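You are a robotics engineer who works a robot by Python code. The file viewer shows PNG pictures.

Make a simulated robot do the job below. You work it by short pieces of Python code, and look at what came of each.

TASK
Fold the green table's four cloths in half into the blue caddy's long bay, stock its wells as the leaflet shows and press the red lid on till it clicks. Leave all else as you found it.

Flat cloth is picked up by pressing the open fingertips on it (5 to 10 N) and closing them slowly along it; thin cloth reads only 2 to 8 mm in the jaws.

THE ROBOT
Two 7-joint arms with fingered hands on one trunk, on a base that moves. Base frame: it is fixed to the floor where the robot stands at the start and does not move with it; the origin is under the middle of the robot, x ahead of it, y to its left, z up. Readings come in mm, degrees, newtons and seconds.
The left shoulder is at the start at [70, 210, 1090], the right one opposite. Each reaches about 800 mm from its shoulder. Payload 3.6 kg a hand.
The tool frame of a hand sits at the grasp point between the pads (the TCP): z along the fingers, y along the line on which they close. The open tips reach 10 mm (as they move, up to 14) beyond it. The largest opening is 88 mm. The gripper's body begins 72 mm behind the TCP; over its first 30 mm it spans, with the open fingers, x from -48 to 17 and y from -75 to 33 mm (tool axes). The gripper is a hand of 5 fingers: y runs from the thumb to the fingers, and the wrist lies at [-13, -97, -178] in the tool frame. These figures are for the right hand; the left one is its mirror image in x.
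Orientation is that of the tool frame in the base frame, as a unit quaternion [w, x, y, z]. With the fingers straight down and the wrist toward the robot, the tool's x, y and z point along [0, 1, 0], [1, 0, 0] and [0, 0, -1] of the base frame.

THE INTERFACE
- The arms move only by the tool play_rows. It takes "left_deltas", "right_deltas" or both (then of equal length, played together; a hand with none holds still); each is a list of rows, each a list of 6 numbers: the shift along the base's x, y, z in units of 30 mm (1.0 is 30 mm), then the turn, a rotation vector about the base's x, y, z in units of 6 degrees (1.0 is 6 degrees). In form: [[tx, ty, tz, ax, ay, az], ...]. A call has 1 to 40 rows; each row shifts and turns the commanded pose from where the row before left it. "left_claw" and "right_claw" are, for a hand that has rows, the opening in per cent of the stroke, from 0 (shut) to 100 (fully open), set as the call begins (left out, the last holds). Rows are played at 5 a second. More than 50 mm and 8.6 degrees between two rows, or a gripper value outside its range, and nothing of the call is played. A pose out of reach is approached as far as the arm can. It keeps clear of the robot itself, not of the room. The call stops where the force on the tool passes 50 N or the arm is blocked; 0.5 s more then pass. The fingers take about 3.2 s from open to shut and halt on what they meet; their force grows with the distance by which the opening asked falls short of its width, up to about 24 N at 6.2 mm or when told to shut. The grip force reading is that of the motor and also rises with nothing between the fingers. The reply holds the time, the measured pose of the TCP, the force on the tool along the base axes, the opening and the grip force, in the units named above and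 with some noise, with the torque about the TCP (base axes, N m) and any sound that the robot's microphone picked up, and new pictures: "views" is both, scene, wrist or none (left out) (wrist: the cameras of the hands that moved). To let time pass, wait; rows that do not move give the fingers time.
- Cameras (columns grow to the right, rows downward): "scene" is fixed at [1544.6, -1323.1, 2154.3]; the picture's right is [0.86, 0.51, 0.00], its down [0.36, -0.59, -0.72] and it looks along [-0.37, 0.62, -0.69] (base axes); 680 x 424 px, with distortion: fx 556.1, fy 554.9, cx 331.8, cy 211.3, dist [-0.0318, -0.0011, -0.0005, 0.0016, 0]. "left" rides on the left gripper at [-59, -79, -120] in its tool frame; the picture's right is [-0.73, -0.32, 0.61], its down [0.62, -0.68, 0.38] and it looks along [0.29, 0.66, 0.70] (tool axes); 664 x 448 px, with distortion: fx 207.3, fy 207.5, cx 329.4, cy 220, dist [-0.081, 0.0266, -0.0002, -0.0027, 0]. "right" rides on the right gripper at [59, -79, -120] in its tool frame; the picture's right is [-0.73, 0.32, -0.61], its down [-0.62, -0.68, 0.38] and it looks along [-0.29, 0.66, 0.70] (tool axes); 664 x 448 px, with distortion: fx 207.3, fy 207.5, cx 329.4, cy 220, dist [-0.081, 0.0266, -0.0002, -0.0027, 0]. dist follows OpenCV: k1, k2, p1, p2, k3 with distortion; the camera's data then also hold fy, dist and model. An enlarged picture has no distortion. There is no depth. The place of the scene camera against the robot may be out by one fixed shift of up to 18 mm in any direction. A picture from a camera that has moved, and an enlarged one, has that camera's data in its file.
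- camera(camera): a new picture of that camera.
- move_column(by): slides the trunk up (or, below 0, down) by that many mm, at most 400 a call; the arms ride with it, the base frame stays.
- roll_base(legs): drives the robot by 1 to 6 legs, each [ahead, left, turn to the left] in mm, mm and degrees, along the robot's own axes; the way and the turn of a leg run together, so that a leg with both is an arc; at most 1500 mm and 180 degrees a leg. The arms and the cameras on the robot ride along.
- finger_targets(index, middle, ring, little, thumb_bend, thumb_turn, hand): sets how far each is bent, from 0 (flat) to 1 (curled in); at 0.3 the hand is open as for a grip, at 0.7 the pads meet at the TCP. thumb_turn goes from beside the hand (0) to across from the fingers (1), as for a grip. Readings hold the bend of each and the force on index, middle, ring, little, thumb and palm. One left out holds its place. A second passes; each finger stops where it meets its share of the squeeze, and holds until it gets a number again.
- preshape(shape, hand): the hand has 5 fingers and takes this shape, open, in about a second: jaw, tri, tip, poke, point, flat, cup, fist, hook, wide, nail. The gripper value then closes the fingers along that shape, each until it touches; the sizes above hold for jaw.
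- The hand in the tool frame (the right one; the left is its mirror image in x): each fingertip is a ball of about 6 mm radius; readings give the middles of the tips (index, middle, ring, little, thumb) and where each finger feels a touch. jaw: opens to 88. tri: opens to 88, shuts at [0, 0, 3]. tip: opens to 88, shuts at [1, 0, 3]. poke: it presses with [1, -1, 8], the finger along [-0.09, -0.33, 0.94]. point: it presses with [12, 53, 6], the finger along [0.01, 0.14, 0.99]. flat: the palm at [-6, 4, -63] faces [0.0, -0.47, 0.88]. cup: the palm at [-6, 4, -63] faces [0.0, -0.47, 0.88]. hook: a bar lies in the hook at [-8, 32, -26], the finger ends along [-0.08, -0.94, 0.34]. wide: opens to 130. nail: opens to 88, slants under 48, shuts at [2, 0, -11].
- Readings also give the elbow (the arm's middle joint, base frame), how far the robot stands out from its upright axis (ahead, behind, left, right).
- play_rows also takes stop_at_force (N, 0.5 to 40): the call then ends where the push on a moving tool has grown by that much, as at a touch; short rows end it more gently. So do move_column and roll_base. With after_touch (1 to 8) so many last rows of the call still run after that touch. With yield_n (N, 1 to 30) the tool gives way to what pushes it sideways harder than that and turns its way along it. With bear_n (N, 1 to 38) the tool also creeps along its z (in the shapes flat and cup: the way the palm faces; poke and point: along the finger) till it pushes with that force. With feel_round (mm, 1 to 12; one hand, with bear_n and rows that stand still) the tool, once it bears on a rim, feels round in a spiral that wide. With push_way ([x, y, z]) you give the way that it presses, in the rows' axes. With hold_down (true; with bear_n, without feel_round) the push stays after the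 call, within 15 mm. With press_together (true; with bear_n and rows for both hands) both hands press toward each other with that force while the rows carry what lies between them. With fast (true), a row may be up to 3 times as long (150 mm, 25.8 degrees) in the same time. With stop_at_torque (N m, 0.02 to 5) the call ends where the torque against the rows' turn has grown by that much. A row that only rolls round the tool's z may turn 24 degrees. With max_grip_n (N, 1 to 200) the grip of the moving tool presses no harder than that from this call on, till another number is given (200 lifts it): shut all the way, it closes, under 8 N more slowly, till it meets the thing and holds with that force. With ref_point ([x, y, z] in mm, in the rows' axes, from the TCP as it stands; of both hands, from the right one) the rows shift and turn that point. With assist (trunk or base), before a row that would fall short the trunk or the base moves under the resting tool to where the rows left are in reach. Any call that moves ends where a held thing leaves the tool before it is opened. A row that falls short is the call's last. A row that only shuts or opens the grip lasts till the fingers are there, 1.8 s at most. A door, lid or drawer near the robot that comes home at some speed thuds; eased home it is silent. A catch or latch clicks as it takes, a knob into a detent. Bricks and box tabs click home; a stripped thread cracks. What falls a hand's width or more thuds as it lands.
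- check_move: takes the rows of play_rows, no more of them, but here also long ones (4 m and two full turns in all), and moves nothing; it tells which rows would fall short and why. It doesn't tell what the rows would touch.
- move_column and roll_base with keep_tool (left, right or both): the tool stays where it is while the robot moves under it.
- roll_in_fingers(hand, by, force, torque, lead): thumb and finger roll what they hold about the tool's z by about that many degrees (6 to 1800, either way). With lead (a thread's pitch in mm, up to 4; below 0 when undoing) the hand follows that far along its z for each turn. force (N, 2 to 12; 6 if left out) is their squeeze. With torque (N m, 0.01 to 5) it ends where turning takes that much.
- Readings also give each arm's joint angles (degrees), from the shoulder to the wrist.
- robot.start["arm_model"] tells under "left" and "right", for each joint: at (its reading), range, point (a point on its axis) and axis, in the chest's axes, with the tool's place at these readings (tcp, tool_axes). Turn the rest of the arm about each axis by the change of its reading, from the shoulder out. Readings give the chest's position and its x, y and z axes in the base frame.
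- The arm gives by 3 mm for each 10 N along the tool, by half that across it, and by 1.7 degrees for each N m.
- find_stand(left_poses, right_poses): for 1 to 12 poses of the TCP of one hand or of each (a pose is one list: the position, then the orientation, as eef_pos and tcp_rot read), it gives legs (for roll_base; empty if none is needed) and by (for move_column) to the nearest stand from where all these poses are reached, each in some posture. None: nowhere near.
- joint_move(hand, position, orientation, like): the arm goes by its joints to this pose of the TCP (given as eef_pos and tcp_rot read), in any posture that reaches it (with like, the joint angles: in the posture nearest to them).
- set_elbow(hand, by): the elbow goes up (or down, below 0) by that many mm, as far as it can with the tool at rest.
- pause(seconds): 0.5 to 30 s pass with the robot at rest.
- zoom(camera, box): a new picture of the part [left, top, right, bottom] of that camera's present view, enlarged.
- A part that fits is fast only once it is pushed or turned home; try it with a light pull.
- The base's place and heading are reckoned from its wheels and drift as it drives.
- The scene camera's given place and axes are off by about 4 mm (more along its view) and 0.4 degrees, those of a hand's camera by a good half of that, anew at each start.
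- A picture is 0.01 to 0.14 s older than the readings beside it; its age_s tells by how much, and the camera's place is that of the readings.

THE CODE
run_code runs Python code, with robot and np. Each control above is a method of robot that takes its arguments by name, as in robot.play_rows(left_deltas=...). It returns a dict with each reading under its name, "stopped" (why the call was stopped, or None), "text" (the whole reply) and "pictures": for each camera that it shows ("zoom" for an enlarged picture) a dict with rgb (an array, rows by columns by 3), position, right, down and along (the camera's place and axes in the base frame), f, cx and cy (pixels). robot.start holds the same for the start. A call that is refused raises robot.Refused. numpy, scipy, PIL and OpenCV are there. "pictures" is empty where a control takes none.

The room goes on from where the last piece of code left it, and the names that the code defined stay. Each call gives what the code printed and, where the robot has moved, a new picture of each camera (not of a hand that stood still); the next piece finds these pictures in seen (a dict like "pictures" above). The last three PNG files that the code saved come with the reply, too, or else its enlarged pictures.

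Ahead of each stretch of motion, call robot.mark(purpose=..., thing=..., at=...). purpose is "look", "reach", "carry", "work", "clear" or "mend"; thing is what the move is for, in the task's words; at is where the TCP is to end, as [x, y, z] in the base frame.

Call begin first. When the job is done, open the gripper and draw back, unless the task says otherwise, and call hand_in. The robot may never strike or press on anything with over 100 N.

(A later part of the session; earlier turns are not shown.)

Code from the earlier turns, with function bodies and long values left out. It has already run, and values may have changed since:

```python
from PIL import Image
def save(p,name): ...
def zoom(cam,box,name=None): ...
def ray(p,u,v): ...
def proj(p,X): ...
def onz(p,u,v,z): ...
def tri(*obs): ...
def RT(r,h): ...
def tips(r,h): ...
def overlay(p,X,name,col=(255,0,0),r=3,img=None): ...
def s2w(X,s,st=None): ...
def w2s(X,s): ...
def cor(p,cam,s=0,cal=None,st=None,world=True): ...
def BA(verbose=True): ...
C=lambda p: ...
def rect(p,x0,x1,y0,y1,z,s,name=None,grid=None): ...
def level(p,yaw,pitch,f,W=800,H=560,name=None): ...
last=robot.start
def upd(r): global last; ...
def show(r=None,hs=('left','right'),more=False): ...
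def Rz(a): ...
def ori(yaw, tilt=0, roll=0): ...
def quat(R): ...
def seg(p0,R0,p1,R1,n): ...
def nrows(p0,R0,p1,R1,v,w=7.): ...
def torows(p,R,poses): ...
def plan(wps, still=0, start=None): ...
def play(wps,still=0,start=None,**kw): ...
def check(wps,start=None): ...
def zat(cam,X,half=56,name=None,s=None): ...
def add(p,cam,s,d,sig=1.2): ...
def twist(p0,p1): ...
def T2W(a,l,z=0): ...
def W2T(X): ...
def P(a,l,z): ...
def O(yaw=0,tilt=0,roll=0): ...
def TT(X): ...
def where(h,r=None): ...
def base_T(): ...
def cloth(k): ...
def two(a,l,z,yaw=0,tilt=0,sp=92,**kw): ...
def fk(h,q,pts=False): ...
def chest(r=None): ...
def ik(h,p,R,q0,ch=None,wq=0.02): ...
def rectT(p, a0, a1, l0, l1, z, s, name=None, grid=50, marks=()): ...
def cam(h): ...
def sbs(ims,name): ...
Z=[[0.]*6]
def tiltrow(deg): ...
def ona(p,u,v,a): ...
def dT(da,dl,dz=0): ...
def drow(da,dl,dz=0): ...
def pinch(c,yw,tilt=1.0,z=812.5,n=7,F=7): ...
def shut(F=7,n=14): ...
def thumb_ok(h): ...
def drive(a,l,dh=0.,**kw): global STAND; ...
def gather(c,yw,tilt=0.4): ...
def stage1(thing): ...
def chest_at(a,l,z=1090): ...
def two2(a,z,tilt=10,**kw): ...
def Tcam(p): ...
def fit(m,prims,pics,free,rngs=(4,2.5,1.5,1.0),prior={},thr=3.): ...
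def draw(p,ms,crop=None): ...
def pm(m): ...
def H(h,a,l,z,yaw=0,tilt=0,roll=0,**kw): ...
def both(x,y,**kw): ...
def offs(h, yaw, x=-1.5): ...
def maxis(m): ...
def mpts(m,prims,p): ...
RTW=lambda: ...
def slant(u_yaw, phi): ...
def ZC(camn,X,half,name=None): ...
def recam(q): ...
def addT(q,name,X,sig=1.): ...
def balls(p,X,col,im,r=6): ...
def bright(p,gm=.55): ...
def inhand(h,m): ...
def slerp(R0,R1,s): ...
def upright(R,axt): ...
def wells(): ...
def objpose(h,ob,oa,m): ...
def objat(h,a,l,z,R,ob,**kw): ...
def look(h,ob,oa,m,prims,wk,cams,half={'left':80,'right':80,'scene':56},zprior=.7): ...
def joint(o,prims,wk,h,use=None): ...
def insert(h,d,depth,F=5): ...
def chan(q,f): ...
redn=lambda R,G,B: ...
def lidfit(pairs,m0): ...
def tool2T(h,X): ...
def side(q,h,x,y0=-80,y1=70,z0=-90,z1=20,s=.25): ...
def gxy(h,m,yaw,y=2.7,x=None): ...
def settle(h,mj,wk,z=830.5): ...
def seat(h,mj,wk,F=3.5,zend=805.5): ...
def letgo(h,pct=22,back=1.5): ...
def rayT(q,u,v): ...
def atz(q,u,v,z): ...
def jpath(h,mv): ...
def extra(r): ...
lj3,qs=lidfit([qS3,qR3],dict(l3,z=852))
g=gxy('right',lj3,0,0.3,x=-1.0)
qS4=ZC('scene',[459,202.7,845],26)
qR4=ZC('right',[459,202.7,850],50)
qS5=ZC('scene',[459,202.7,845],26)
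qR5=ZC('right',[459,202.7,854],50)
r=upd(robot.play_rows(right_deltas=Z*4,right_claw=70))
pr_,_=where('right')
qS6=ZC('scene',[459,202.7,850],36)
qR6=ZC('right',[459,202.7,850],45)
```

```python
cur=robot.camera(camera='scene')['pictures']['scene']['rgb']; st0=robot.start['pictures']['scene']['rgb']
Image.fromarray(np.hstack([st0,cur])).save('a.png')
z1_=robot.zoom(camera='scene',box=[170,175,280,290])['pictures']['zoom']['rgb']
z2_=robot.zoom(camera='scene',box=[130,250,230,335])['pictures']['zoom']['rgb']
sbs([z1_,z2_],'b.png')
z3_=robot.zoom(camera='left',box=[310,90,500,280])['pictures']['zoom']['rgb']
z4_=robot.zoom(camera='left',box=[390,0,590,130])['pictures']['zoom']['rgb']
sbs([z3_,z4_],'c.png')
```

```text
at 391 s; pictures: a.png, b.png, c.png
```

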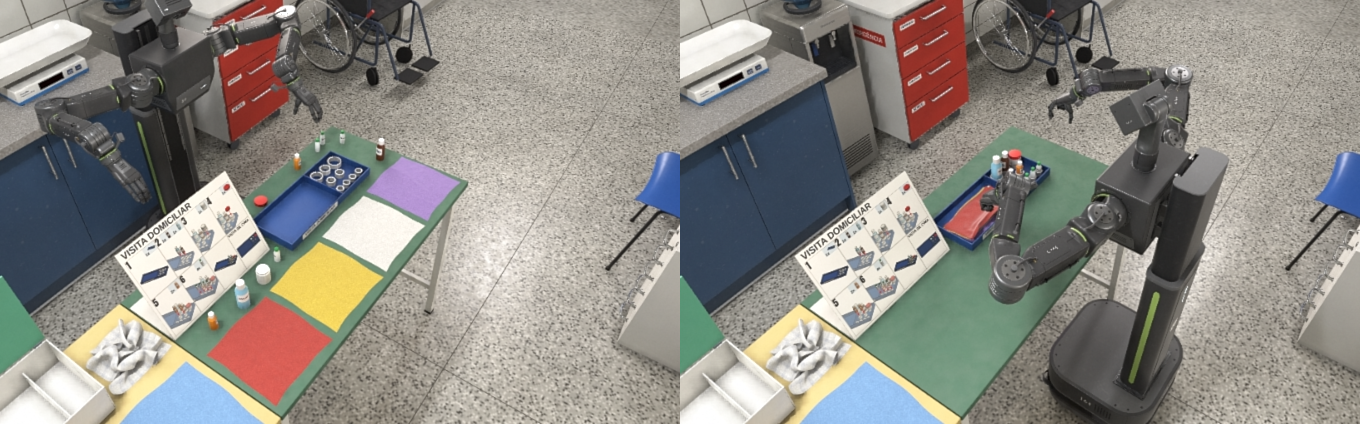

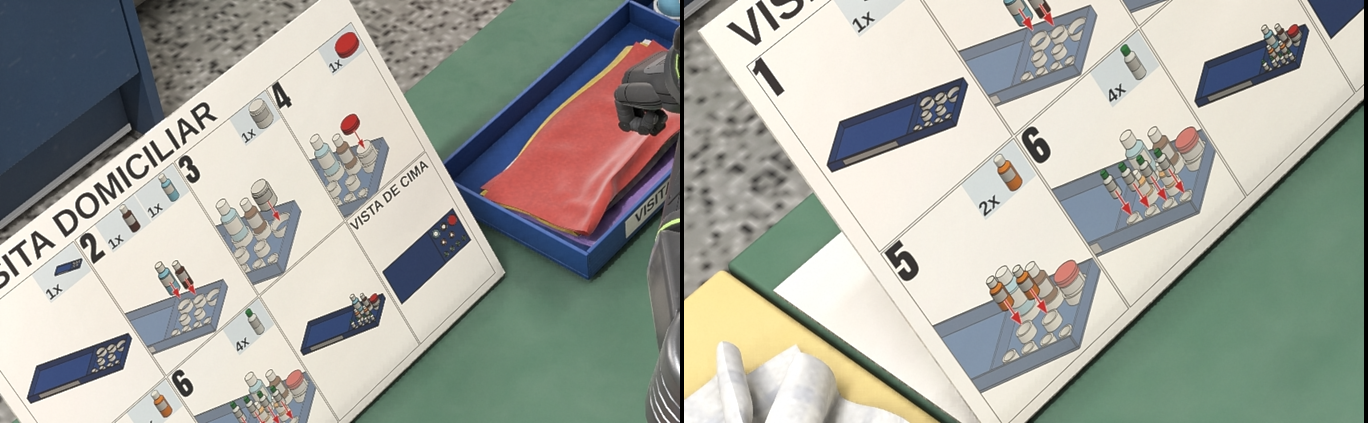

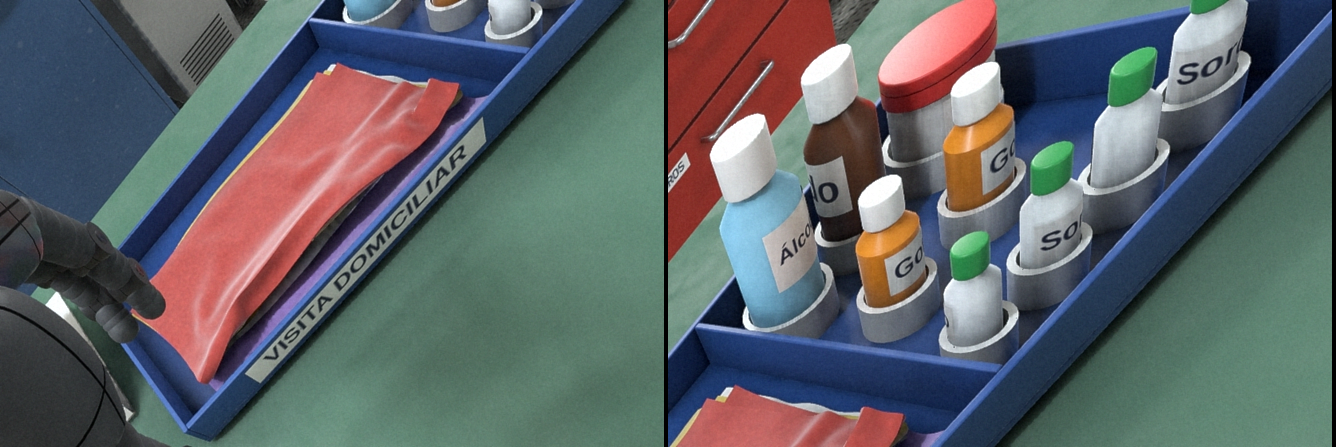

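Request:
hand_in()

```text
Handed in.
```

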